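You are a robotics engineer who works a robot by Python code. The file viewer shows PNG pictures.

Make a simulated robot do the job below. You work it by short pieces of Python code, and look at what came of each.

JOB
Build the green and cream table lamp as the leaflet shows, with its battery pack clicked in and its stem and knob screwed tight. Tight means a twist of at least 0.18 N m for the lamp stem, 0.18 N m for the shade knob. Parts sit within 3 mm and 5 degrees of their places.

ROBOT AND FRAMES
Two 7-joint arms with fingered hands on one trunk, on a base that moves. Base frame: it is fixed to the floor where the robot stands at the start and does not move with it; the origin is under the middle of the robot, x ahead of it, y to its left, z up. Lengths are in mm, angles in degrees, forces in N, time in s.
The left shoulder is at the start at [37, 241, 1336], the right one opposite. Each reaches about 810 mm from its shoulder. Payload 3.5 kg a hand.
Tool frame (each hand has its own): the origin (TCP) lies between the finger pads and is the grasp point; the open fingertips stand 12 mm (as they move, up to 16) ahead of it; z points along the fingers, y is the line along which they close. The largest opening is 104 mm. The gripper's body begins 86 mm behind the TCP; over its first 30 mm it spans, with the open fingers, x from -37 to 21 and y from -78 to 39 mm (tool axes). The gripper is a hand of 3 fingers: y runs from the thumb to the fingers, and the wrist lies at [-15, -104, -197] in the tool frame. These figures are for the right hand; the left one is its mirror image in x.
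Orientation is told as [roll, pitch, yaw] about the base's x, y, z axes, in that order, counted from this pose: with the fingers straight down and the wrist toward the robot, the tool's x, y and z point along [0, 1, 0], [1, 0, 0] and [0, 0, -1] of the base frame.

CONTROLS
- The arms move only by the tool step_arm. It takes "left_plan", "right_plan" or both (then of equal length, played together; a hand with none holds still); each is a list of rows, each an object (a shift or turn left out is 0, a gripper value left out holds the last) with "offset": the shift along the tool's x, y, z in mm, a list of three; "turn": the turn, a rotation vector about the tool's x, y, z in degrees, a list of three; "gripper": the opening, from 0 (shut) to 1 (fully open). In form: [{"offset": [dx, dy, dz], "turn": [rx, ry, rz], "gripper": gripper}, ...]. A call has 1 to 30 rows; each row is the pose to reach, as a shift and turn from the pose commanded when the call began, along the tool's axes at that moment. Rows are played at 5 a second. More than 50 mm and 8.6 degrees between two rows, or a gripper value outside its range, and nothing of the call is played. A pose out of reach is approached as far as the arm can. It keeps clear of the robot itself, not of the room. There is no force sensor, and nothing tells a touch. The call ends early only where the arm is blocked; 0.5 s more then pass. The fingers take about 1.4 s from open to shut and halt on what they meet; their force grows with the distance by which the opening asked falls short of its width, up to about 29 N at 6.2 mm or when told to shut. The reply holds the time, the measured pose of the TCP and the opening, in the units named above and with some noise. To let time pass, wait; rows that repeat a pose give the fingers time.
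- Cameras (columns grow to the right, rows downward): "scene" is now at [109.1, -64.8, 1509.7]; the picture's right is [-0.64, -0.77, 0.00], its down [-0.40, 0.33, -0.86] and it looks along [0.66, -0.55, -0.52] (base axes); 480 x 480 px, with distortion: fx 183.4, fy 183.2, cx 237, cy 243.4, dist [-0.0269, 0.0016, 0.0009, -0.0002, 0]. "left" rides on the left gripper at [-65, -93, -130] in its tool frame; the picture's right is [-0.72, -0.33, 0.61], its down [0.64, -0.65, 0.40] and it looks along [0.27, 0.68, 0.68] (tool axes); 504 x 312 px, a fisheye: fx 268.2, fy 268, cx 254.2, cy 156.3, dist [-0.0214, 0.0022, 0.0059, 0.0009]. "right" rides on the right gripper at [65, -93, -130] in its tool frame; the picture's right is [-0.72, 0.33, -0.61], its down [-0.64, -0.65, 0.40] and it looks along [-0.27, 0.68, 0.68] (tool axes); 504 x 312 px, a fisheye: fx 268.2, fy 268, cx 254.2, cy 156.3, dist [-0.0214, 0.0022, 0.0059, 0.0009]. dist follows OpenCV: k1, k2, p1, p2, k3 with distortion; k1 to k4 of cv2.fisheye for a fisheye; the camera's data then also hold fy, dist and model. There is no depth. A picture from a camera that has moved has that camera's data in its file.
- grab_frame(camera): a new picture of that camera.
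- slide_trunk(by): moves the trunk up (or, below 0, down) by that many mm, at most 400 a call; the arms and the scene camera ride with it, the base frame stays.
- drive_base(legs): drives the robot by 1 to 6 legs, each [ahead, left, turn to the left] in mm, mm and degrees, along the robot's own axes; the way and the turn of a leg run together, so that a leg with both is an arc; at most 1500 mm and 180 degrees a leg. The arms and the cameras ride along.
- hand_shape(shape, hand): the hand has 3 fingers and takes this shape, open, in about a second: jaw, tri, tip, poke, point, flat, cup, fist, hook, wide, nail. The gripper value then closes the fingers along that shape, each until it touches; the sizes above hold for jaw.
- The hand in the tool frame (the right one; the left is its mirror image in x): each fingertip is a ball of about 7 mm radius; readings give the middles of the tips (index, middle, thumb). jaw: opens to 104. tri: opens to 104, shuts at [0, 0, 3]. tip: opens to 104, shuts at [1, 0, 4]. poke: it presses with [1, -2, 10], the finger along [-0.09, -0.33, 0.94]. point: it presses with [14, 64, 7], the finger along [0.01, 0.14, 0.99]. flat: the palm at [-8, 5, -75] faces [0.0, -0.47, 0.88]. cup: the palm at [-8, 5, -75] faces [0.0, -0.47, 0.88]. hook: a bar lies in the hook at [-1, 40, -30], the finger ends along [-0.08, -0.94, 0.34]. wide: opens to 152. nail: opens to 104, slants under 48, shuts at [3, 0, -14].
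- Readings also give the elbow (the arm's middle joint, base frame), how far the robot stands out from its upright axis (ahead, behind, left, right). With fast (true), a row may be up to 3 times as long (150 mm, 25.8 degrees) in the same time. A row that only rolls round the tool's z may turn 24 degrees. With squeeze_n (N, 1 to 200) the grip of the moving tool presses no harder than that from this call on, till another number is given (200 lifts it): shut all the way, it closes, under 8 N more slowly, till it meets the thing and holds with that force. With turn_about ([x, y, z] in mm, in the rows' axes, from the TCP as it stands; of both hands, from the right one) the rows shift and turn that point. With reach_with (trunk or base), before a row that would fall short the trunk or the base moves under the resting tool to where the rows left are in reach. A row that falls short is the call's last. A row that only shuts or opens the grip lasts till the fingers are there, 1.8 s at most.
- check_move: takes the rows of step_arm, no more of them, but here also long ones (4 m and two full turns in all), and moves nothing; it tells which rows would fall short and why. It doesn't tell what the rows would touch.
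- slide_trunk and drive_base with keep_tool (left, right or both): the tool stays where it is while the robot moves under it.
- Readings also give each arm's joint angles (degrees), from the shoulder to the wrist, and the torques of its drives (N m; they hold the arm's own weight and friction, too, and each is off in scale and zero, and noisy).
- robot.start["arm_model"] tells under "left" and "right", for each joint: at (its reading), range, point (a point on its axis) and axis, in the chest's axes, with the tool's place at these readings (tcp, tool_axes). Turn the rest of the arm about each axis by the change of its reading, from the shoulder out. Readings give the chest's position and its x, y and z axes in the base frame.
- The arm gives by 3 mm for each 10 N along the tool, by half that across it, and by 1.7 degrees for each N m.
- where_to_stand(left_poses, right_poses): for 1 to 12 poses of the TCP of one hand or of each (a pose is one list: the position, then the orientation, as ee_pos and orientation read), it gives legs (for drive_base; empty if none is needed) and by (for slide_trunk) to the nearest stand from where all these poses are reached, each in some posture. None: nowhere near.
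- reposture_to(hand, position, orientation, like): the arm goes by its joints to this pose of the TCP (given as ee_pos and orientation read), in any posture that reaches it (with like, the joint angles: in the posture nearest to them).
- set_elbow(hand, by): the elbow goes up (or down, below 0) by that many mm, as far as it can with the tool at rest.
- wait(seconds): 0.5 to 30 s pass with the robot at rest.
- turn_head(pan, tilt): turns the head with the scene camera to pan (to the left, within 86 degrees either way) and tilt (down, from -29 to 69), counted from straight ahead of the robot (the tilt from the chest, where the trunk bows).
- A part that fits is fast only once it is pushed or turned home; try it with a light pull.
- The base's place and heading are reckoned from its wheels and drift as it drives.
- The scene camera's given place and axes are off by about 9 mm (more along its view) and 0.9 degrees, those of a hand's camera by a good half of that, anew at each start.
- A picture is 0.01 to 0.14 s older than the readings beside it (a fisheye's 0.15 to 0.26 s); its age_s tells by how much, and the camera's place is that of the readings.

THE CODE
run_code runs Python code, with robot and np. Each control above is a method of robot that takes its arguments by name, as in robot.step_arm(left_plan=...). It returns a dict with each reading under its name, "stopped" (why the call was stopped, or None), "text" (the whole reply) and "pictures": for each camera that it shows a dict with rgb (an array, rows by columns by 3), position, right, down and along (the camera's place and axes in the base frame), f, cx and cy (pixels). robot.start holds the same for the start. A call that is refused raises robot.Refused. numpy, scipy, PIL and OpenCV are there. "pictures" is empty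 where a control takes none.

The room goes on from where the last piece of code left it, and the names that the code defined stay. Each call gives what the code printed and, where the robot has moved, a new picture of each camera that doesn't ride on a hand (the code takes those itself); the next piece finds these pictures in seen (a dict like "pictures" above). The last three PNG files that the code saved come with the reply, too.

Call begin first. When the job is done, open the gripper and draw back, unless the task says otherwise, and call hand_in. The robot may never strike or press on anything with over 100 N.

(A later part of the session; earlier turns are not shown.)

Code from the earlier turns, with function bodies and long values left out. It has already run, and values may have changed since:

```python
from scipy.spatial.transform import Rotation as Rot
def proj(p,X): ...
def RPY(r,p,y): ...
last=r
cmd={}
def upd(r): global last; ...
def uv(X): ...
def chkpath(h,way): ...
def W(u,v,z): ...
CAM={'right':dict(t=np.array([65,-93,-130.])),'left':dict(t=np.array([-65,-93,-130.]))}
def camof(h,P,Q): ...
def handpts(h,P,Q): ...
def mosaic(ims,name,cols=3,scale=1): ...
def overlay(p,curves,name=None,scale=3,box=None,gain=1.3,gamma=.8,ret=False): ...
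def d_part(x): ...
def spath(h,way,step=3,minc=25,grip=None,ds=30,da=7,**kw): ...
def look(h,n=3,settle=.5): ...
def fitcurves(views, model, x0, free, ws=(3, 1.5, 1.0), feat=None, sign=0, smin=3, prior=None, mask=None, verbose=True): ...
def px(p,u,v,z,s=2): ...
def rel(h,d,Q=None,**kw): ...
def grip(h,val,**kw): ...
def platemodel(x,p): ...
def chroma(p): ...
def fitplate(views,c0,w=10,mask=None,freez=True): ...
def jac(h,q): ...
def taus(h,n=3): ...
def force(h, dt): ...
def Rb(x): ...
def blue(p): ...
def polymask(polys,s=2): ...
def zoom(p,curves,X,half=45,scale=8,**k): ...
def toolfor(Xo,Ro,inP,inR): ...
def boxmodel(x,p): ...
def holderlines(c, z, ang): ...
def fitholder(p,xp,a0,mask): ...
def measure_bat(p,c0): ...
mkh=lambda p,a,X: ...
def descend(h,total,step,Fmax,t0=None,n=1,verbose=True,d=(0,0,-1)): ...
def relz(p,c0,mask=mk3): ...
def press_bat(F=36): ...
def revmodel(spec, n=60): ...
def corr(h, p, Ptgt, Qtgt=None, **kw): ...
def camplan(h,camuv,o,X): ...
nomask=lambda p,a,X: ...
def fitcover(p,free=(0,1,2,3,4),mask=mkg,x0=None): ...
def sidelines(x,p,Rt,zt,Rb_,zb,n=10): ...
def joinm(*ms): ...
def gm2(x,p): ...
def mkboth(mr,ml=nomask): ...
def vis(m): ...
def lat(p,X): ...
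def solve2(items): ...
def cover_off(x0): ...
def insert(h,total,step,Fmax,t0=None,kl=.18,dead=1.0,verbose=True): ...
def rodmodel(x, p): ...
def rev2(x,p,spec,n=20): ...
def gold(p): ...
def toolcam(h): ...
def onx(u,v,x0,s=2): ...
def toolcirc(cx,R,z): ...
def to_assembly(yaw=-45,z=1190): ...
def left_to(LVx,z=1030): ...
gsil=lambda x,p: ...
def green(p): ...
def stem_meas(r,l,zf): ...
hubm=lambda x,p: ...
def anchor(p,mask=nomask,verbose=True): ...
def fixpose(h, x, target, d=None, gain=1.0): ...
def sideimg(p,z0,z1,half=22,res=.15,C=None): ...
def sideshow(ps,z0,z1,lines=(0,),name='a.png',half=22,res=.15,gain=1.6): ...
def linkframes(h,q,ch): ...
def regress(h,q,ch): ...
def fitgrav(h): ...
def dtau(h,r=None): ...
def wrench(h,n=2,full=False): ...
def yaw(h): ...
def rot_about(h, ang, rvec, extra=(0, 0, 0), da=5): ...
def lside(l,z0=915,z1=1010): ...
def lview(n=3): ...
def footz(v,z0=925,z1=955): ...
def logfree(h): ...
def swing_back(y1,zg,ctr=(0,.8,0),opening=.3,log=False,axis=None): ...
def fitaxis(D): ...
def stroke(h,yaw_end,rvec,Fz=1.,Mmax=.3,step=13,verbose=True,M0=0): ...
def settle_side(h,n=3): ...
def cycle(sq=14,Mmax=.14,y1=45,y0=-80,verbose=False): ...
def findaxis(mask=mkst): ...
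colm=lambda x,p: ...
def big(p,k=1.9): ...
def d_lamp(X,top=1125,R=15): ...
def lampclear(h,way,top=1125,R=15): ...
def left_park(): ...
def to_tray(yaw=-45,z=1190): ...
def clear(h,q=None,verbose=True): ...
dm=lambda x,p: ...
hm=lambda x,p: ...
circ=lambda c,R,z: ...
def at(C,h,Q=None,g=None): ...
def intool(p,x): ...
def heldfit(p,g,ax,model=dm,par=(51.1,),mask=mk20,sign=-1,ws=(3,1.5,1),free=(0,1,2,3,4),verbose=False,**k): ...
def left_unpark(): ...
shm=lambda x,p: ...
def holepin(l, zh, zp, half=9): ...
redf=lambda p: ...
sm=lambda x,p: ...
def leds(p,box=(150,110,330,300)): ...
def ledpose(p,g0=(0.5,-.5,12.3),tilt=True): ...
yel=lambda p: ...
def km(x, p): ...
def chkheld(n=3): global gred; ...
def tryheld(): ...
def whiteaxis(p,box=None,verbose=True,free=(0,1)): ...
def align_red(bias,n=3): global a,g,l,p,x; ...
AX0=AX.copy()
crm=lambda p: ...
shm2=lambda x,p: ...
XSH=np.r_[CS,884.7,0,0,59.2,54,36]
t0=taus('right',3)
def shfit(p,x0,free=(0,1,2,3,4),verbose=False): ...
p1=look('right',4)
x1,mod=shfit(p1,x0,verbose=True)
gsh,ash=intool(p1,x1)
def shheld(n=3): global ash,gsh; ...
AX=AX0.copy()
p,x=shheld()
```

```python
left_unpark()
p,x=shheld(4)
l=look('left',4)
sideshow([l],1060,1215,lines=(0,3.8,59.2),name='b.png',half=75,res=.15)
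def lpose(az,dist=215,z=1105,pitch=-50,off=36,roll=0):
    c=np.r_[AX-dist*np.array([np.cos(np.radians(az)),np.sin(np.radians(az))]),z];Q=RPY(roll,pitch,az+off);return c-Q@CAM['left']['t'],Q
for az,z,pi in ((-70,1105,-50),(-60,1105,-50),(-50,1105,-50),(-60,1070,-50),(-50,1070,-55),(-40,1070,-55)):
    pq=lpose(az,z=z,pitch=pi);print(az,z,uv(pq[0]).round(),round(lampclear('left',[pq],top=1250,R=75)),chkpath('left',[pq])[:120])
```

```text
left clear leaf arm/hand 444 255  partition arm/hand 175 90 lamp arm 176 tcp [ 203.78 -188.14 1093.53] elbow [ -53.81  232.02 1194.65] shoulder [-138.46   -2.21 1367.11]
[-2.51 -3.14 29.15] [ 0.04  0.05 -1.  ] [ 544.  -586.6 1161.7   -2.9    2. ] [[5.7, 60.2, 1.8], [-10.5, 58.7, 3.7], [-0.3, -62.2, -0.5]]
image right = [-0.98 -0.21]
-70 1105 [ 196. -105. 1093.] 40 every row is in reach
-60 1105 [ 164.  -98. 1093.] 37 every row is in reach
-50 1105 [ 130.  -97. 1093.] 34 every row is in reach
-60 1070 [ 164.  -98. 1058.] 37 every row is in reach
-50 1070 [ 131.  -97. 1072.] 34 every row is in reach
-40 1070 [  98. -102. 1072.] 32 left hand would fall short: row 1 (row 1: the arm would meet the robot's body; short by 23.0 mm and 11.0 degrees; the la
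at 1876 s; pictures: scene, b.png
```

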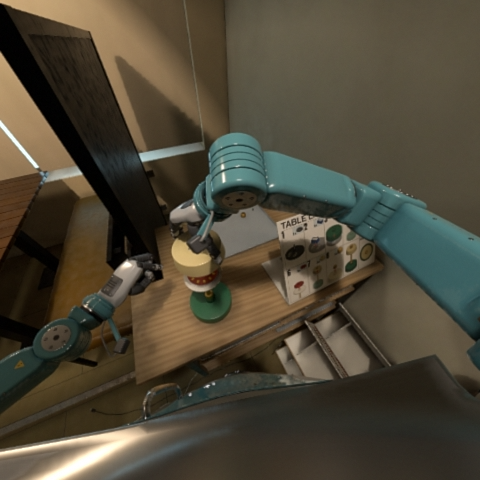

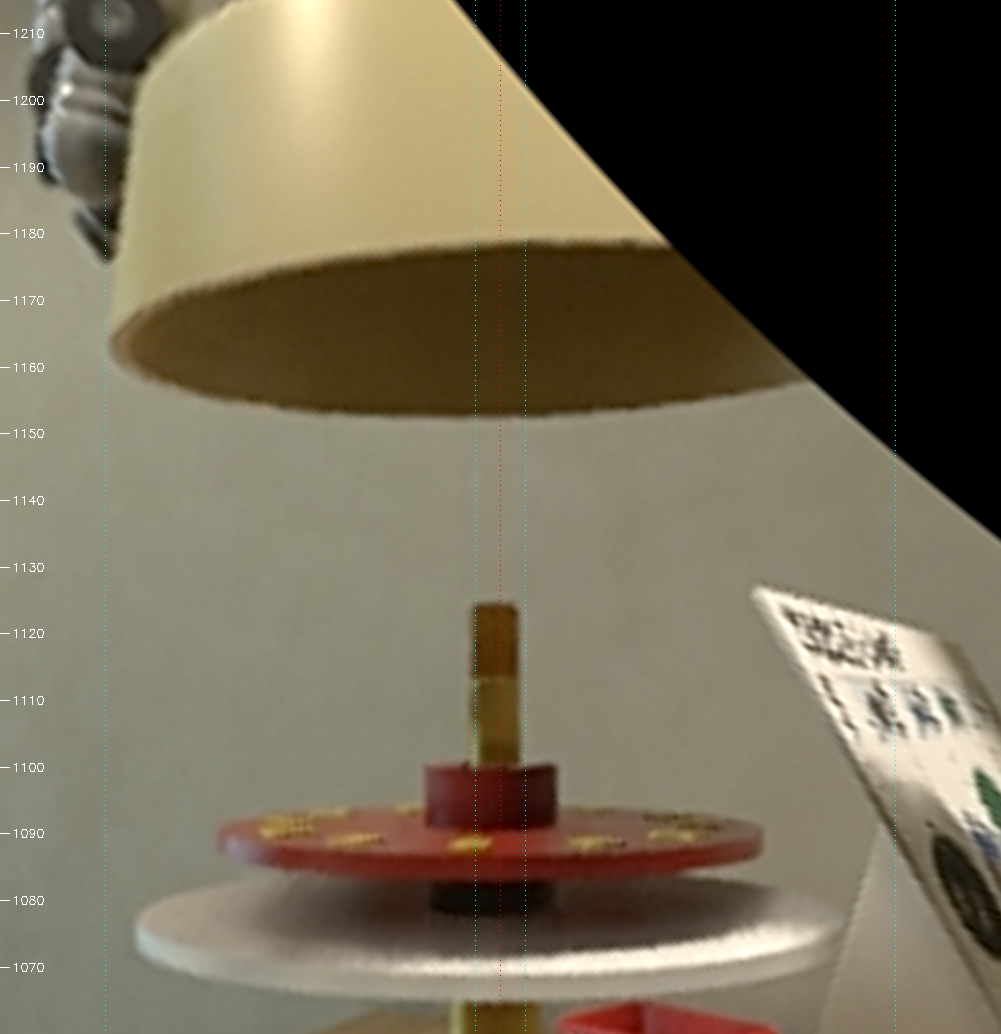

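```python
fixpose('right',x,np.r_[AX+[.5,0],1128])
p,x=shheld(4)
def fov(pq):
    c=camof('left',*pq);n=lat(c,AX)
    return proj(c,np.array([np.r_[AX+s*n*65,z] for s in(1,-1) for z in(1060,1175)])).round().tolist()
for az,pi,off,roll in ((-101,-60,36,0),(-101,-60,30,0),(-101,-65,36,0),(-101,-60,36,-10),(-52,-60,36,0),(-52,-60,36,-10),(-55,-65,36,0)):
    pq=lpose(az,dist=225,z=1110,pitch=pi,off=off,roll=roll);print(az,pi,off,roll,fov(pq),uv(pq[0]).round(),round(lampclear('left',[pq],top=1250,R=75)),chkpath('left',[pq])[:90])
```

```text
[-2.32 -3.2  29.1 ] [ 0.04  0.04 -1.  ] [ 549.1 -580.7 1128.5    0.3   -0.2] [[5.5, 59.2, 2.2], [-10.5, 58.7, 3.7], [-0.3, -62.2, -0.5]]
-101 -60 36 0 [[459.0, 146.0], [370.0, 44.0], [574.0, 41.0], [456.0, -71.0]] [ 283. -149. 1126.] 48 every row is in reach
-101 -60 30 0 [[438.0, 165.0], [352.0, 63.0], [551.0, 62.0], [442.0, -47.0]] [ 273. -164. 1126.] 44 every row is in reach
-101 -65 36 0 [[474.0, 164.0], [385.0, 61.0], [589.0, 53.0], [469.0, -57.0]] [ 282. -147. 1139.] 48 every row is in reach
-101 -60 36 -10 [[429.0, 181.0], [352.0, 73.0], [550.0, 91.0], [453.0, -28.0]] [ 269. -170. 1121.] 46 every row is in reach
-52 -60 36 0 [[459.0, 146.0], [370.0, 44.0], [574.0, 41.0], [456.0, -71.0]] [ 129.  -90. 1126.] 34 every row is in reach
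-52 -60 36 -10 [[429.0, 181.0], [352.0, 73.0], [550.0, 91.0], [453.0, -28.0]] [ 136. -114. 1121.] 33 every row is in reach
-55 -65 36 0 [[474.0, 164.0], [385.0, 61.0], [589.0, 53.0], [469.0, -57.0]] [ 137.  -90. 1139.] 34 every row is in reach
at 1878 s; pictures: scene
```

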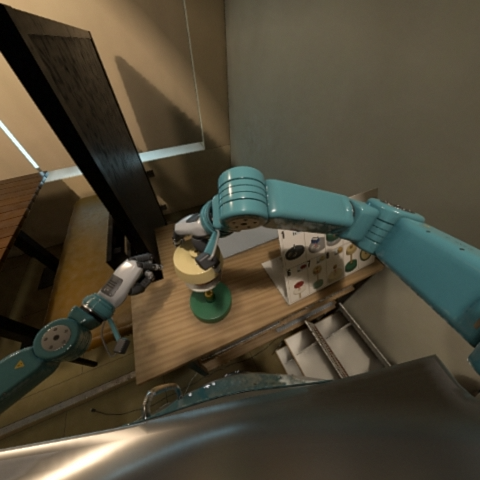

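```python
for az,pi,off,roll in ((-105,-55,12,0),(-100,-55,12,-10),(-100,-60,8,0),(-78,-58,10,0),(-50,-58,10,0),(-40,-58,10,0),(-30,-58,10,0),(-40,-58,12,-10)):
    pq=lpose(az,dist=235,z=1110,pitch=pi,off=off,roll=roll);hp=handpts('left',*pq);print(az,pi,off,roll,fov(pq),uv(pq[0]).round(),round(lampclear('left',[pq],top=1250,R=75)),round(min(map(d_part,hp))),chkpath('left',[pq])[:90])
```

```text
-105 -55 12 0 [[361.0, 197.0], [281.0, 101.0], [470.0, 104.0], [379.0, 4.0]] [ 242. -200. 1112.] 31 88 every row is in reach
-100 -55 12 -10 [[325.0, 221.0], [256.0, 118.0], [443.0, 141.0], [367.0, 34.0]] [ 213. -205. 1106.] 10 115 every row is in reach
-100 -60 8 0 [[360.0, 227.0], [283.0, 130.0], [471.0, 133.0], [383.0, 34.0]] [ 224. -197. 1126.] 23 106 every row is in reach
-78 -58 10 0 [[362.0, 214.0], [284.0, 117.0], [472.0, 120.0], [382.0, 21.0]] [ 187. -169. 1120.] 29 116 every row is in reach
-50 -58 10 0 [[362.0, 214.0], [284.0, 117.0], [472.0, 120.0], [382.0, 21.0]] [ 126. -162. 1120.] 22 153 every row is in reach
-40 -58 10 0 [[362.0, 214.0], [284.0, 117.0], [472.0, 120.0], [382.0, 21.0]] [ 104. -167. 1120.] 18 173 left hand would fall short: row 1 (row 1: the arm would meet the robot's body; short by 7.
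-30 -58 10 0 [[362.0, 214.0], [284.0, 117.0], [472.0, 120.0], [382.0, 21.0]] [  83. -175. 1120.] 13 194 left hand would fall short: row 1 (row 1: the arm would meet the robot's body; short by 35
-40 -58 12 -10 [[332.0, 233.0], [264.0, 130.0], [451.0, 152.0], [374.0, 45.0]] [ 105. -185. 1115.] 7 176 every row is in reach
at 1878 s; pictures: scene
```

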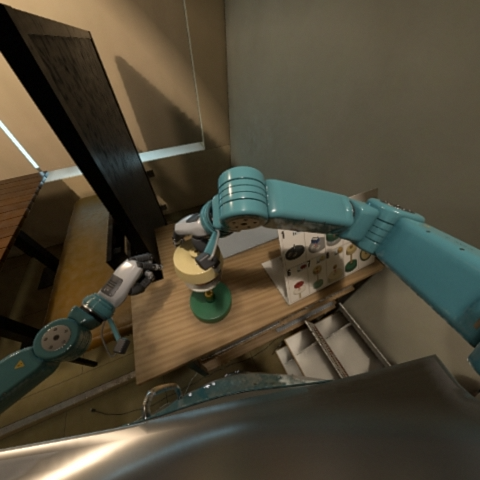

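```python
def lgo(az,z=1110,**k):
    global AZ
    n=max(1,int(abs(az-AZ)/15));way=[lpose(a,dist=242,z=z,pitch=-57,off=14,**k) for a in np.linspace(AZ,az,n+1)[1:]]
    c=lampclear('left',way,top=1250,R=75);assert c>20,c
    spath('left',way,minc=10,ds=20,da=4,step=10);AZ=az
AZ=-78
lgo(-78);lgo(-110);lA=look('left',4)
lgo(-50);lB=look('left',4)
sideshow([lA,lB],1060,1185,lines=(0,3.8,59.2),name='b.png',half=72,res=.16)
p,x=shheld(4)
```

```text
left clear leaf arm/hand 483 295  partition arm/hand 196 76 lamp arm 217 tcp [ 191.08 -151.62 1118.27] elbow [-173.65  179.59 1127.49] shoulder [-138.41   -1.99 1367.38]
left clear leaf arm/hand 472 251  partition arm/hand 16 45 lamp arm 216 tcp [ 256.63 -200.01 1117.44] elbow [ -14.06  128.01 1123.65] shoulder [-138.37   -2.19 1367.31]
left clear leaf arm/hand 445 313  partition arm/hand 334 128 lamp arm 216 tcp [ 120.65 -146.1  1118.4 ] elbow [-253.87  172.09 1147.62] shoulder [-139.72   -1.68 1367.94]
image right = [-0.94  0.35]
image right = [-0.77 -0.64]
[-2.15 -3.1  29.1 ] [ 0.04  0.05 -1.  ] [ 548.7 -580.4 1128.5    0.1    0.1] [[6.0, 60.5, 2.0], [-10.5, 58.7, 3.7], [-0.3, -62.2, -0.5]]
at 1888 s; pictures: scene, b.png
```

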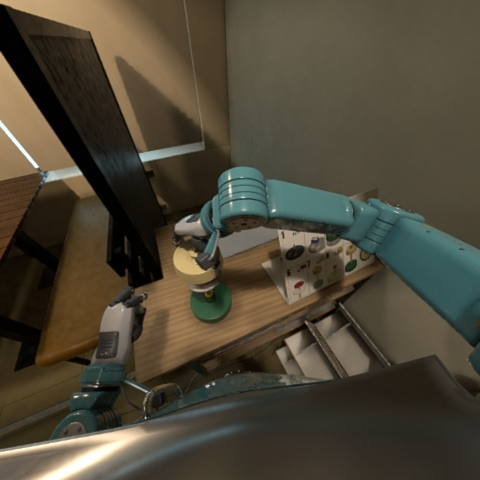

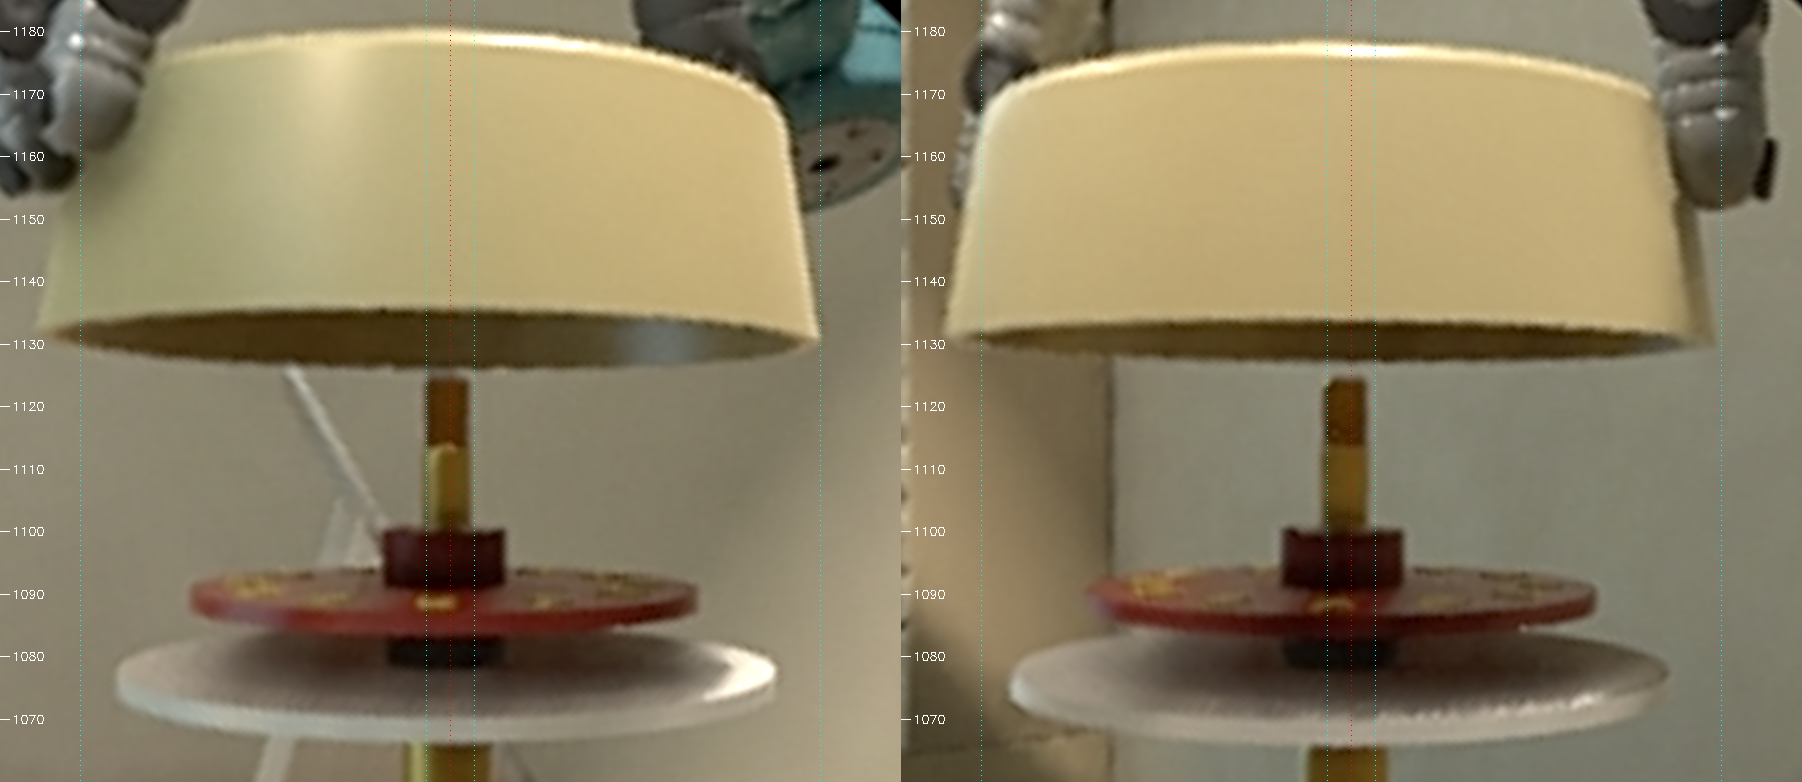

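```python
def pinanchor(l,zp=1118):
    im,s,z=sideimg(l,zp-3,zp+3,9,.1);b=im[...,2].mean(0);bg=np.interp(s,[s[0],s[-1]],[b[:15].mean(),b[-15:].mean()]);g=np.clip((bg-b)/(bg-b).max(),0,.6);pn=(g@s)/g.sum()
    q=dict(l);q['position']=l['position']+np.r_[lat(l,AX)*pn,0];q['pn']=pn;return q
def shside(x,p):
    Rb_,Rt,h=x[5:8]
    return joinm(sidelines(x,p,Rb_+(Rt-Rb_)*.45,h*.45,Rb_,0,14),rev2(x,p,[(Rb_,0,Rb_,0),(Rt-.5,h,Rt-.5,h,'near')],48))
qA,qB=pinanchor(lA),pinanchor(lB);print(qA['pn'],qB['pn'])
xs3,_=fitcurves([qA,qB],shside,np.r_[AX+[3,0],1130,0,0,59.5,54,37],[0,1,2,3,4,5,6,7],ws=(4,2.5,1.5,1),smin=2.5)
print('offset from the pin',xs3[:2]-AX)
mosaic([overlay(q,[shside(xs3,q)[0][shside(xs3,q)[3]]],scale=4,box=(270,0,504,220),gain=1.6,ret=True) for q in (qA,qB)],'a.png',2)
```

```text
-0.5030046059122736 -0.9637582755958646
fit [550.29, -581.52, 1129.74, -0.23, -0.62, 60.39, 54.64, 35.0] sd [0.04, 0.07, 0.04, 0.05, 0.05, 0.07, 0.19, 0.1] n 182 med 0.12 inl 0.92
offset from the pin [ 3.09 -0.02]
at 1888 s; pictures: a.png
```

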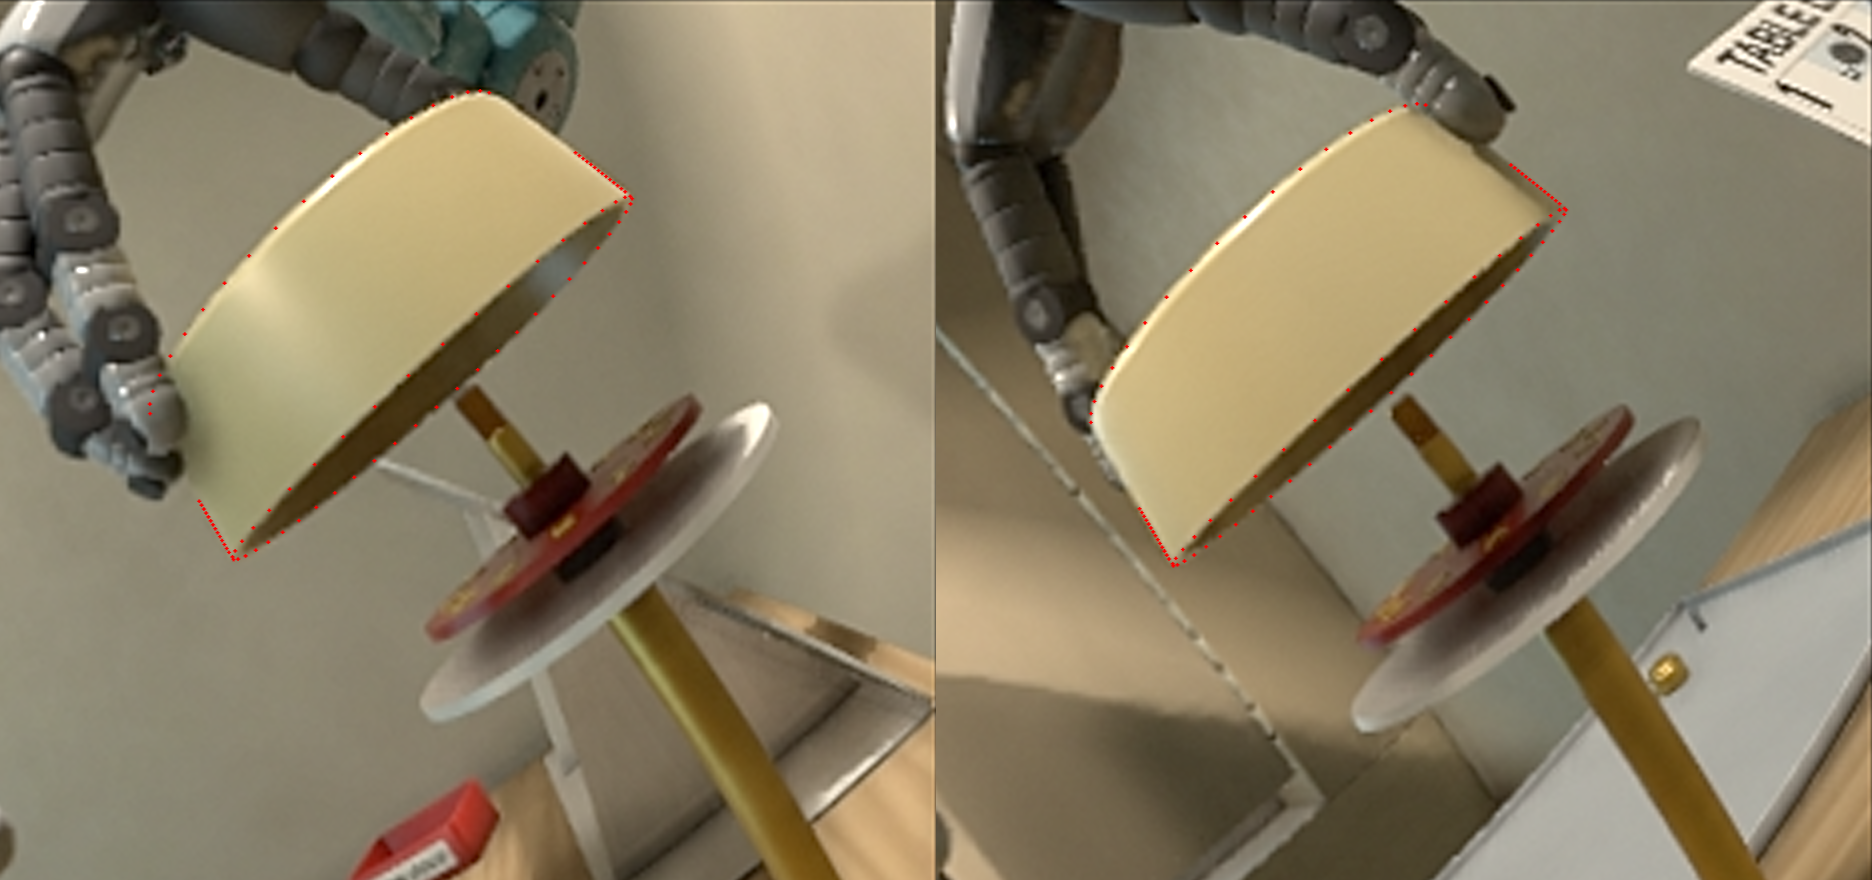

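```python
def shaftpos(l,z0=1040,z1=1058):
    xs,_=fitcurves([l],lambda x,p:sidelines(x,p,6.9,z1-x[2],6.9,z0-x[2],14),np.r_[AX,1050,0,0],[0,1],ws=(2.5,1.5,1),feat=yel,sign=-1,smin=1.5,prior=lambda x:np.array([(x[:2]-AX)@(AX-l['position'][:2])/100.]),verbose=False)
    return (xs[:2]-AX)@-lat(l,AX)
print('shaft minus pin',shaftpos(lA)-qA['pn'],shaftpos(lB)-qB['pn'])
DS=(shaftpos(lA)-qA['pn']+shaftpos(lB)-qB['pn'])/2
def shaftanchor(l):
    pn=shaftpos(l)-DS;q=dict(l);q['position']=l['position']+np.r_[lat(l,AX)*pn,0];q['pn']=pn;return q
t0=taus('right',2)
rel('right',[-2.7,-.1,0]);rel('right',[0,0,-34],ds=6)
print(force('right',taus('right',2)-t0))
lB2=look('left',4)
lgo(-98);lA2=look('left',4)
qA2,qB2=shaftanchor(lA2),shaftanchor(lB2)
xs4,_=fitcurves([qA2,qB2],shside,np.r_[AX,1095.7,xs3[3:]],[0,1,2,3,4],ws=(3,2,1.5,1),smin=2.5)
ax_=Rot.from_euler('xy',xs4[3:5],degrees=True).apply([0,0,34]);print('hole offset from the pin',xs4[:2]+ax_[:2]-AX)
sideshow([lA2,lB2],1035,1150,lines=(0,6.9,60),name='b.png',half=72,res=.16)
p,x=shheld(4)
```

```text
shaft minus pin -0.06563844955571119 0.04975365817199073
[ 0.47 -0.02 -0.19]
left clear leaf arm/hand 483 270  partition arm/hand 85 67 lamp arm 217 tcp [ 235.33 -176.98 1117.01] elbow [ -74.33  159.17 1117.57] shoulder [-138.74   -1.45 1366.21]
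fit [546.92, -580.86, 1094.45, -0.27, -0.02, 60.39, 54.64, 35.0] sd [0.05, 0.08, 0.1, 0.14, 0.07] n 135 med 0.28 inl 0.71
hole offset from the pin [-0.3  0.8]
image right = [-0.99  0.15]
image right = [-0.77 -0.64]
[-2.47 -3.52 29.24] [ 0.02  0.05 -1.  ] [ 545.4 -580.7 1093.4    0.8    0.4] [[4.8, 59.5, 1.7], [-10.5, 58.7, 3.7], [-0.3, -62.2, -0.5]]
at 1897 s; pictures: scene, b.png
```

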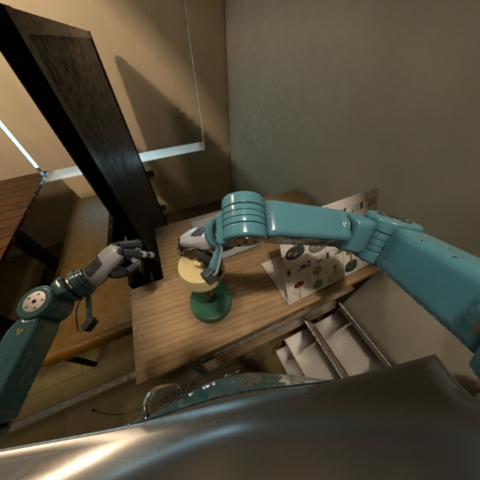

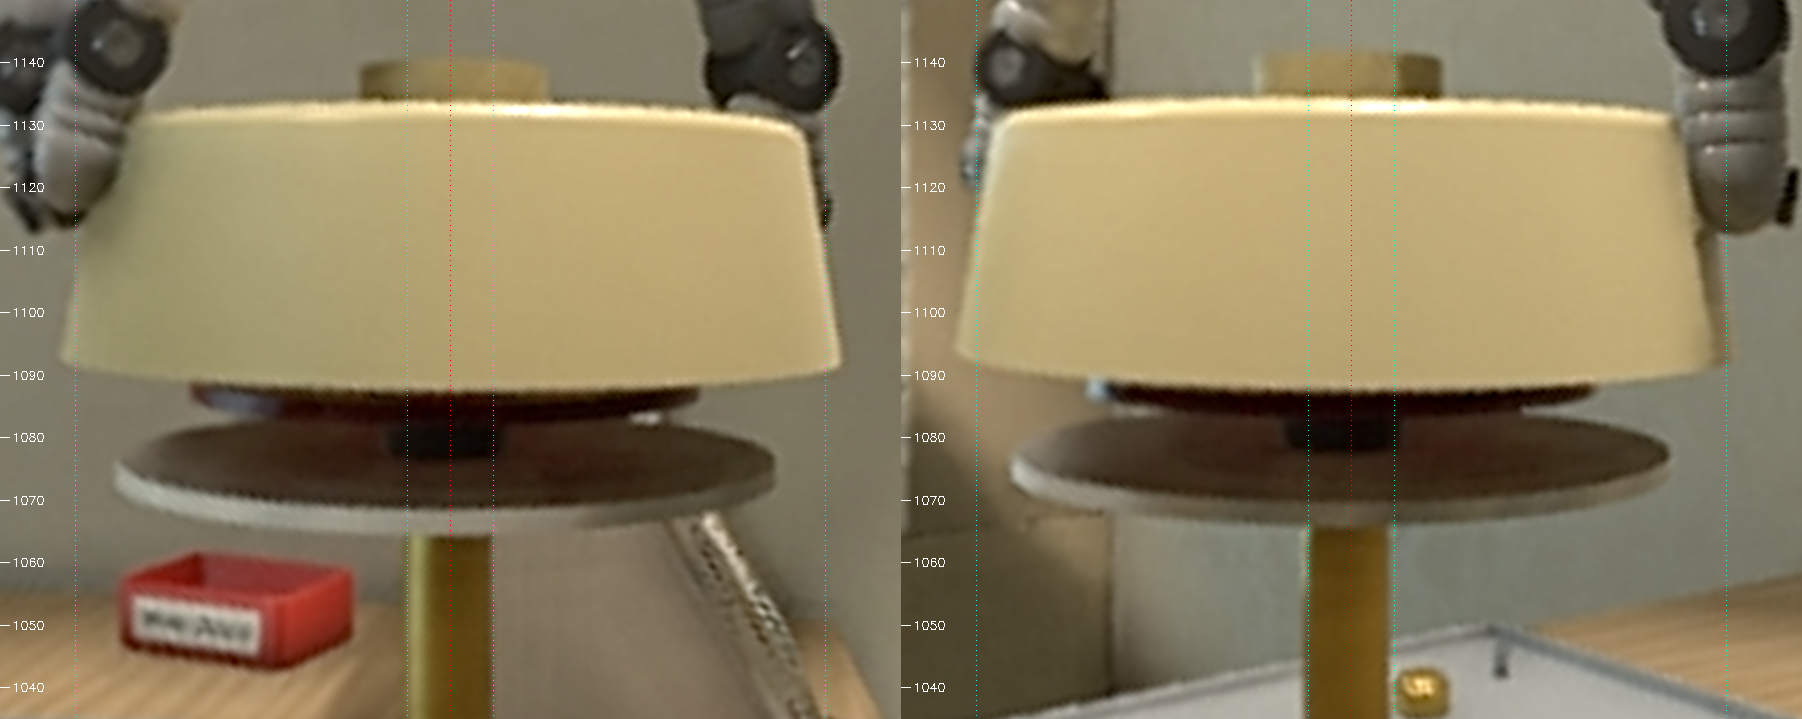

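```python
rel('right',[.4,-.6,-2])
t0=taus('right',3);g00=gsh.copy()
for i in range(10):
    rel('right',[0,0,-1.2]);p,x=shheld(2);F=force('right',taus('right',1)-t0);print('     ',F)
    if gsh[2]<g00[2]-1.3 or F[2]>1.5: print('stop');break
l=look('left',3)
sideshow([l],1035,1150,lines=(0,6.9,60),name='b.png',half=72,res=.16)
overlay(p,[],'a.png',scale=4,box=(120,90,350,312),gain=1.4)
```

```text
[-2.66 -3.41 29.53] [ 0.03  0.06 -1.  ] [ 546.8 -581.3 1090.6    0.2    0.4] [[5.6, 59.1, 2.1], [-10.5, 58.7, 3.7], [-0.3, -62.2, -0.5]]
      [-0.13  0.45  0.46]
[-2.15 -3.26 29.14] [ 0.02  0.05 -1.  ] [ 546.5 -581.2 1090.5    0.8    0.4] [[6.1, 59.8, 1.8], [-10.5, 58.7, 3.7], [-0.3, -62.2, -0.5]]
      [1.22 1.68 2.57]
stop
image right = [-0.99  0.15]
at 1903 s; pictures: scene, b.png, a.png
```

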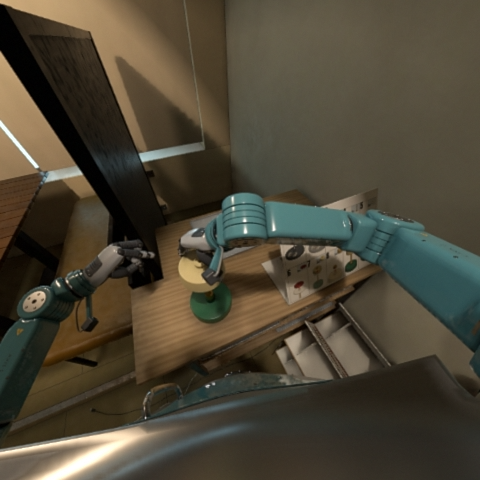

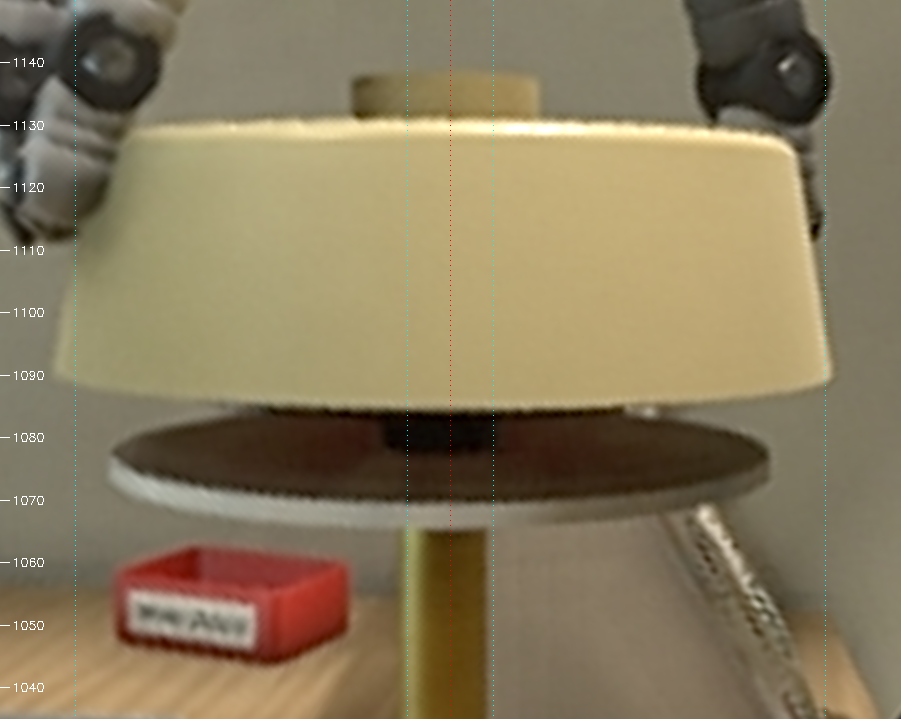

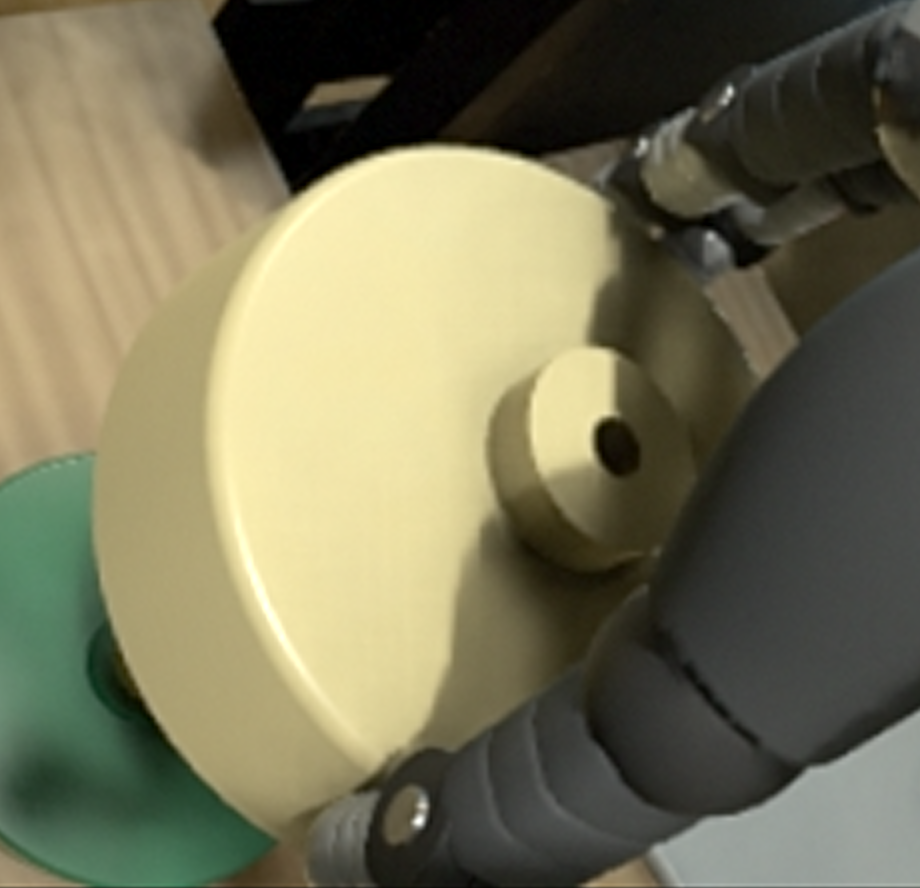

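```python
for i in range(4):
    rel('right',[.2,.4,0]);p,x=shheld(2);F=force('right',taus('right',2)-t0);print('     ',F)
    if F[2]<1: break
```

```text
[-1.98 -3.37 28.86] [ 0.02  0.05 -1.  ] [ 546.4 -581.2 1090.8    1.     0.4] [[6.1, 59.8, 1.8], [-10.5, 58.7, 3.7], [-0.3, -62.2, -0.5]]
      [1.15 1.   0.21]
at 1905 s; pictures: scene
```

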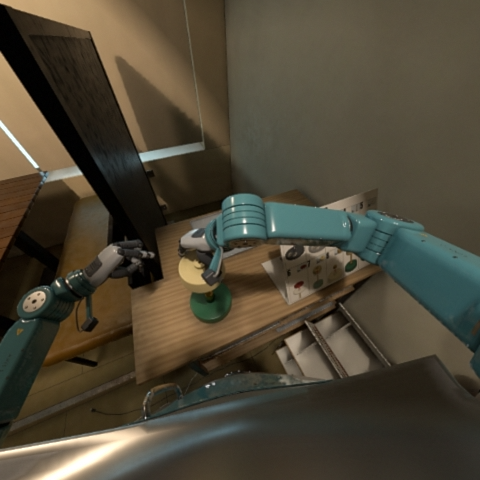

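```python
adj=np.r_[F[:2]*.25,0]
for i in range(10):
    rel('right',adj+[0,0,-.9]);p,x=shheld(2);F=force('right',taus('right',2)-t0);print('     ',F,cmd['right'][0].round(1))
    adj=np.r_[F[:2]*.2,0] if np.hypot(*F[:2])>.7 else np.zeros(3)
    if gsh[2]<g00[2]-2 or F[2]>2.5: print('stop');break
overlay(p,[],'a.png',scale=4,box=(120,90,350,312),gain=1.4)
```

```text
[-2.8  -3.47 30.09] [ 0.06  0.05 -1.  ] [ 547.4 -581.4 1088.6   -0.9   -0.2] [[6.2, 59.1, 1.6], [-10.5, 58.4, 5.5], [0.0, -62.0, -0.3]]
      [ 0.11  0.11 -0.12] [ 548.1 -578.  1117.2]
[-3.17 -3.31 30.08] [ 0.05  0.05 -1.  ] [ 548.  -581.2 1087.4   -0.9   -0.1] [[6.2, 59.1, 1.6], [-10.5, 58.4, 5.5], [0.0, -62.0, -0.3]]
      [ 0.14  0.05 -0.17] [ 548.1 -578.  1116.3]
[-3.17 -3.32 30.07] [ 0.06  0.05 -1.  ] [ 548.  -581.3 1087.    -1.    -0.1] [[6.2, 59.1, 1.6], [-10.5, 58.4, 5.5], [0.0, -62.0, -0.3]]
      [ 0.27  0.11 -0.14] [ 548.1 -578.  1115.4]
[-3.22 -3.34 30.01] [ 0.06  0.05 -1.  ] [ 547.4 -581.8 1085.5   -1.1   -0.1] [[6.2, 59.1, 1.6], [-10.5, 58.4, 5.5], [0.0, -62.0, -0.3]]
      [ 0.09  0.11 -0.13] [ 548.1 -578.  1114.5]
[-2.17 -3.28 29.82] [ 0.01  0.05 -1.  ] [ 547.6 -580.6 1084.4    1.7    0.5] [[6.0, 58.4, 2.0], [-11.1, 58.7, 4.9], [-1.7, -61.3, -0.3]]
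      [-0.04  0.25 -0.12] [ 548.1 -578.  1113.6]
[-2.2  -3.35 29.73] [ 0.01  0.05 -1.  ] [ 547.3 -580.6 1084.1    1.5    0.7] [[6.0, 58.4, 2.0], [-11.1, 58.7, 4.9], [-1.7, -61.3, -0.3]]
      [ 0.06  0.18 -0.2 ] [ 548.1 -578.  1112.7]
[-2.17 -3.32 29.83] [ 0.01  0.05 -1.  ] [ 547.3 -580.4 1082.4    1.7    0.6] [[6.0, 58.4, 2.0], [-11.1, 58.7, 4.9], [-1.7, -61.3, -0.3]]
      [ 0.23  0.07 -0.23] [ 548.1 -578.  1111.8]
[-2.2  -3.27 29.54] [ 0.02  0.05 -1.  ] [ 547.2 -580.6 1082.7    1.     0.4] [[6.2, 58.9, 1.8], [-10.9, 59.3, 4.3], [0.0, -63.0, 0.4]]
      [ 0.3   0.24 -0.14] [ 548.1 -578.  1110.9]
[-2.51 -3.54 30.22] [ 0.04  0.04 -1.  ] [ 547.4 -580.9 1081.1    0.    -0.2] [[6.2, 58.9, 1.8], [-11.4, 58.7, 5.3], [0.0, -63.0, 0.4]]
      [ 0.11  0.03 -0.07] [ 548.1 -578.  1110. ]
[-2.51 -3.48 30.01] [ 0.03  0.05 -1.  ] [ 547.4 -581.4 1080.3    0.3    0.2] [[6.2, 58.9, 1.8], [-10.9, 58.9, 5.2], [-0.1, -61.5, 0.0]]
      [ 0.18  0.11 -0.27] [ 548.1 -578.  1109.1]
at 1924 s; pictures: scene, a.png
```

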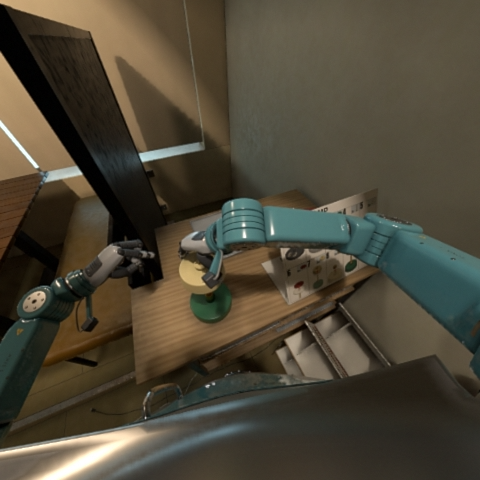

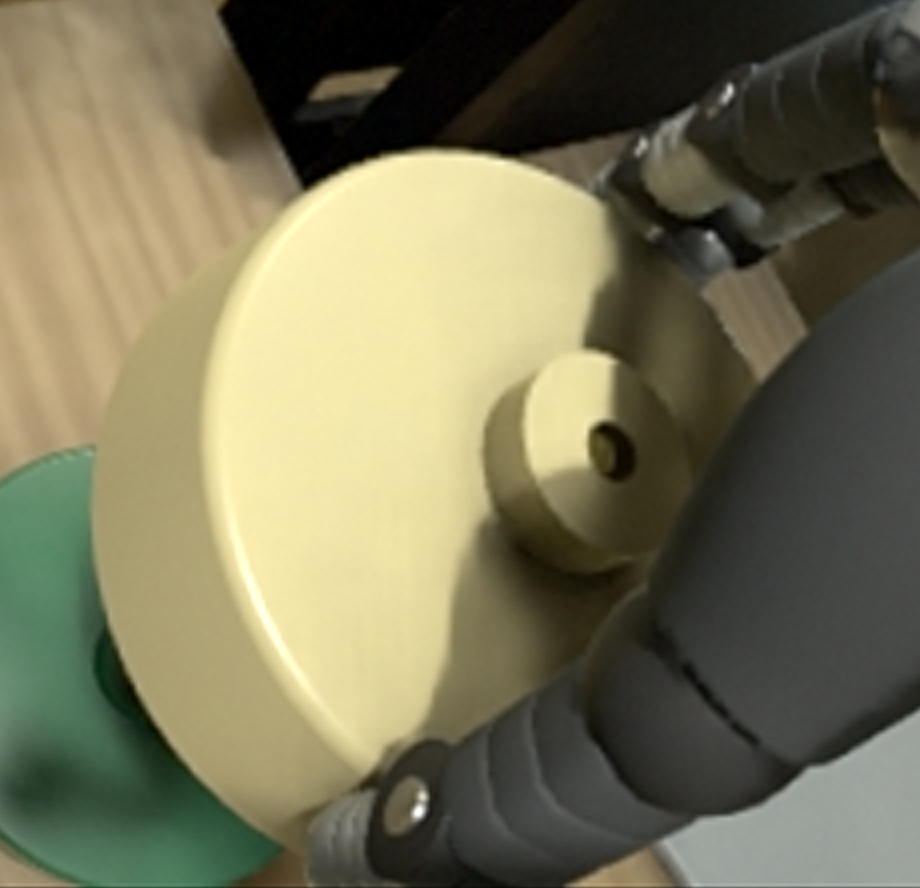

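```python
d,F=insert('right',11,2.2,2.0,t0,dead=.8)
if F[2]<2: d,F=insert('right',7,.9,2.0,t0,dead=.8)
p,x=shheld(3)
l=look('left',3)
sideshow([l],1035,1150,lines=(0,6.9,60),name='b.png',half=72,res=.16)
```

```text
moved 2.2 cmd [ 548.11 -577.96 1106.88] pos [ 549.09 -578.55 1108.69] F [ 0.52 -0.17  0.53] t7 0.00
moved 4.4 cmd [ 548.11 -577.96 1104.68] pos [ 548.82 -578.7  1105.68] F [ 0.52  0.19 -0.23] t7 0.02
moved 6.6 cmd [ 548.11 -577.96 1102.48] pos [ 549.34 -578.52 1103.53] F [ 0.45  0.1  -0.24] t7 0.03
moved 8.8 cmd [ 548.11 -577.96 1100.28] pos [ 548.96 -579.5  1101.63] F [-0.06 -0.12  0.22] t7 0.01
moved 11.0 cmd [ 548.11 -577.96 1098.08] pos [ 548.76 -579.6  1099.21] F [ 0.61  0.14 -0.65] t7 0.02
moved 0.9 cmd [ 548.11 -577.96 1097.18] pos [ 548.77 -579.18 1098.2 ] F [ 0.4   0.36 -0.46] t7 -0.01
moved 1.8 cmd [ 548.11 -577.96 1096.28] pos [ 549.75 -578.77 1097.86] F [1.22 0.37 0.23] t7 -0.02
moved 2.7 cmd [ 548.33 -577.9  1095.38] pos [ 549.51 -579.03 1097.82] F [-0.07 -0.53  3.21] t7 -0.03
[-2.62 -3.84 30.43] [ 0.03  0.05 -1.  ] [ 547.4 -580.8 1067.2    0.3    0.2] [[6.2, 58.9, 2.8], [-11.3, 57.6, 5.6], [0.2, -62.5, 0.1]]
image right = [-0.99  0.15]
at 1933 s; pictures: scene, b.png
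```

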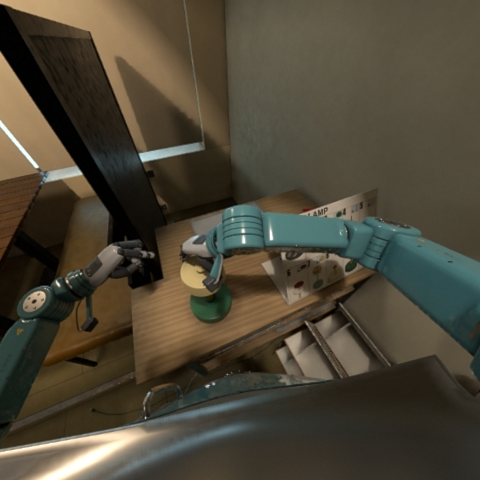

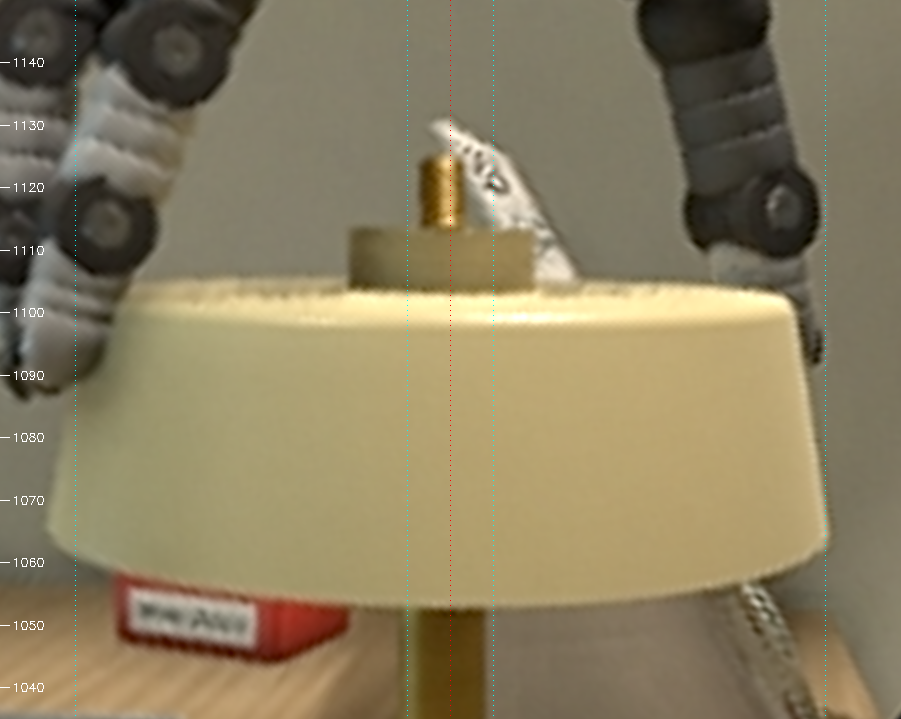

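```python
rel('right',[0,0,1])
upd(robot.step_arm(right_plan=[{'offset':[0,0,0],'gripper':v} for v in (.74,.78,.82,.86,.9,.92)]));upd(robot.wait(seconds=.8));print(last['right_opening'],last['right_fingertips'])
rel('right',[0,0,90],ds=14)
LR=61
lgo(-78);ls=look('left',4)
upd(robot.hand_shape(shape='tri',hand='right'));print(last['right_opening'],last['right_fingertips'])
grip('right',.45)
r=look('right',4);rs_=r
sideshow([ls],1035,1150,lines=(0,6.9,60),name='b.png',half=72,res=.16)
mosaic([big(r),big(ls)],'a.png',2)
```

```text
139.8 [[6.6, 76.0, -8.8], [-10.6, 77.6, -7.8], [-0.2, -78.2, -9.4]]
left clear leaf arm/hand 481 293  partition arm/hand 195 76 lamp arm 206 tcp [ 191.68 -153.36 1118.2 ] elbow [-170.85  182.09 1127.41] shoulder [-138.27   -2.06 1365.74]
98.3 [[8.9, 59.5, 2.8], [-8.6, 60.2, 3.0], [1.5, -59.8, 2.5]]
right opening 47.6 [[7.7, 30.2, 3.4], [-9.1, 30.6, 4.1], [0.3, -30.9, 3.4]]
image right = [-0.98 -0.2 ]
at 1945 s; pictures: scene, b.png, a.png
```

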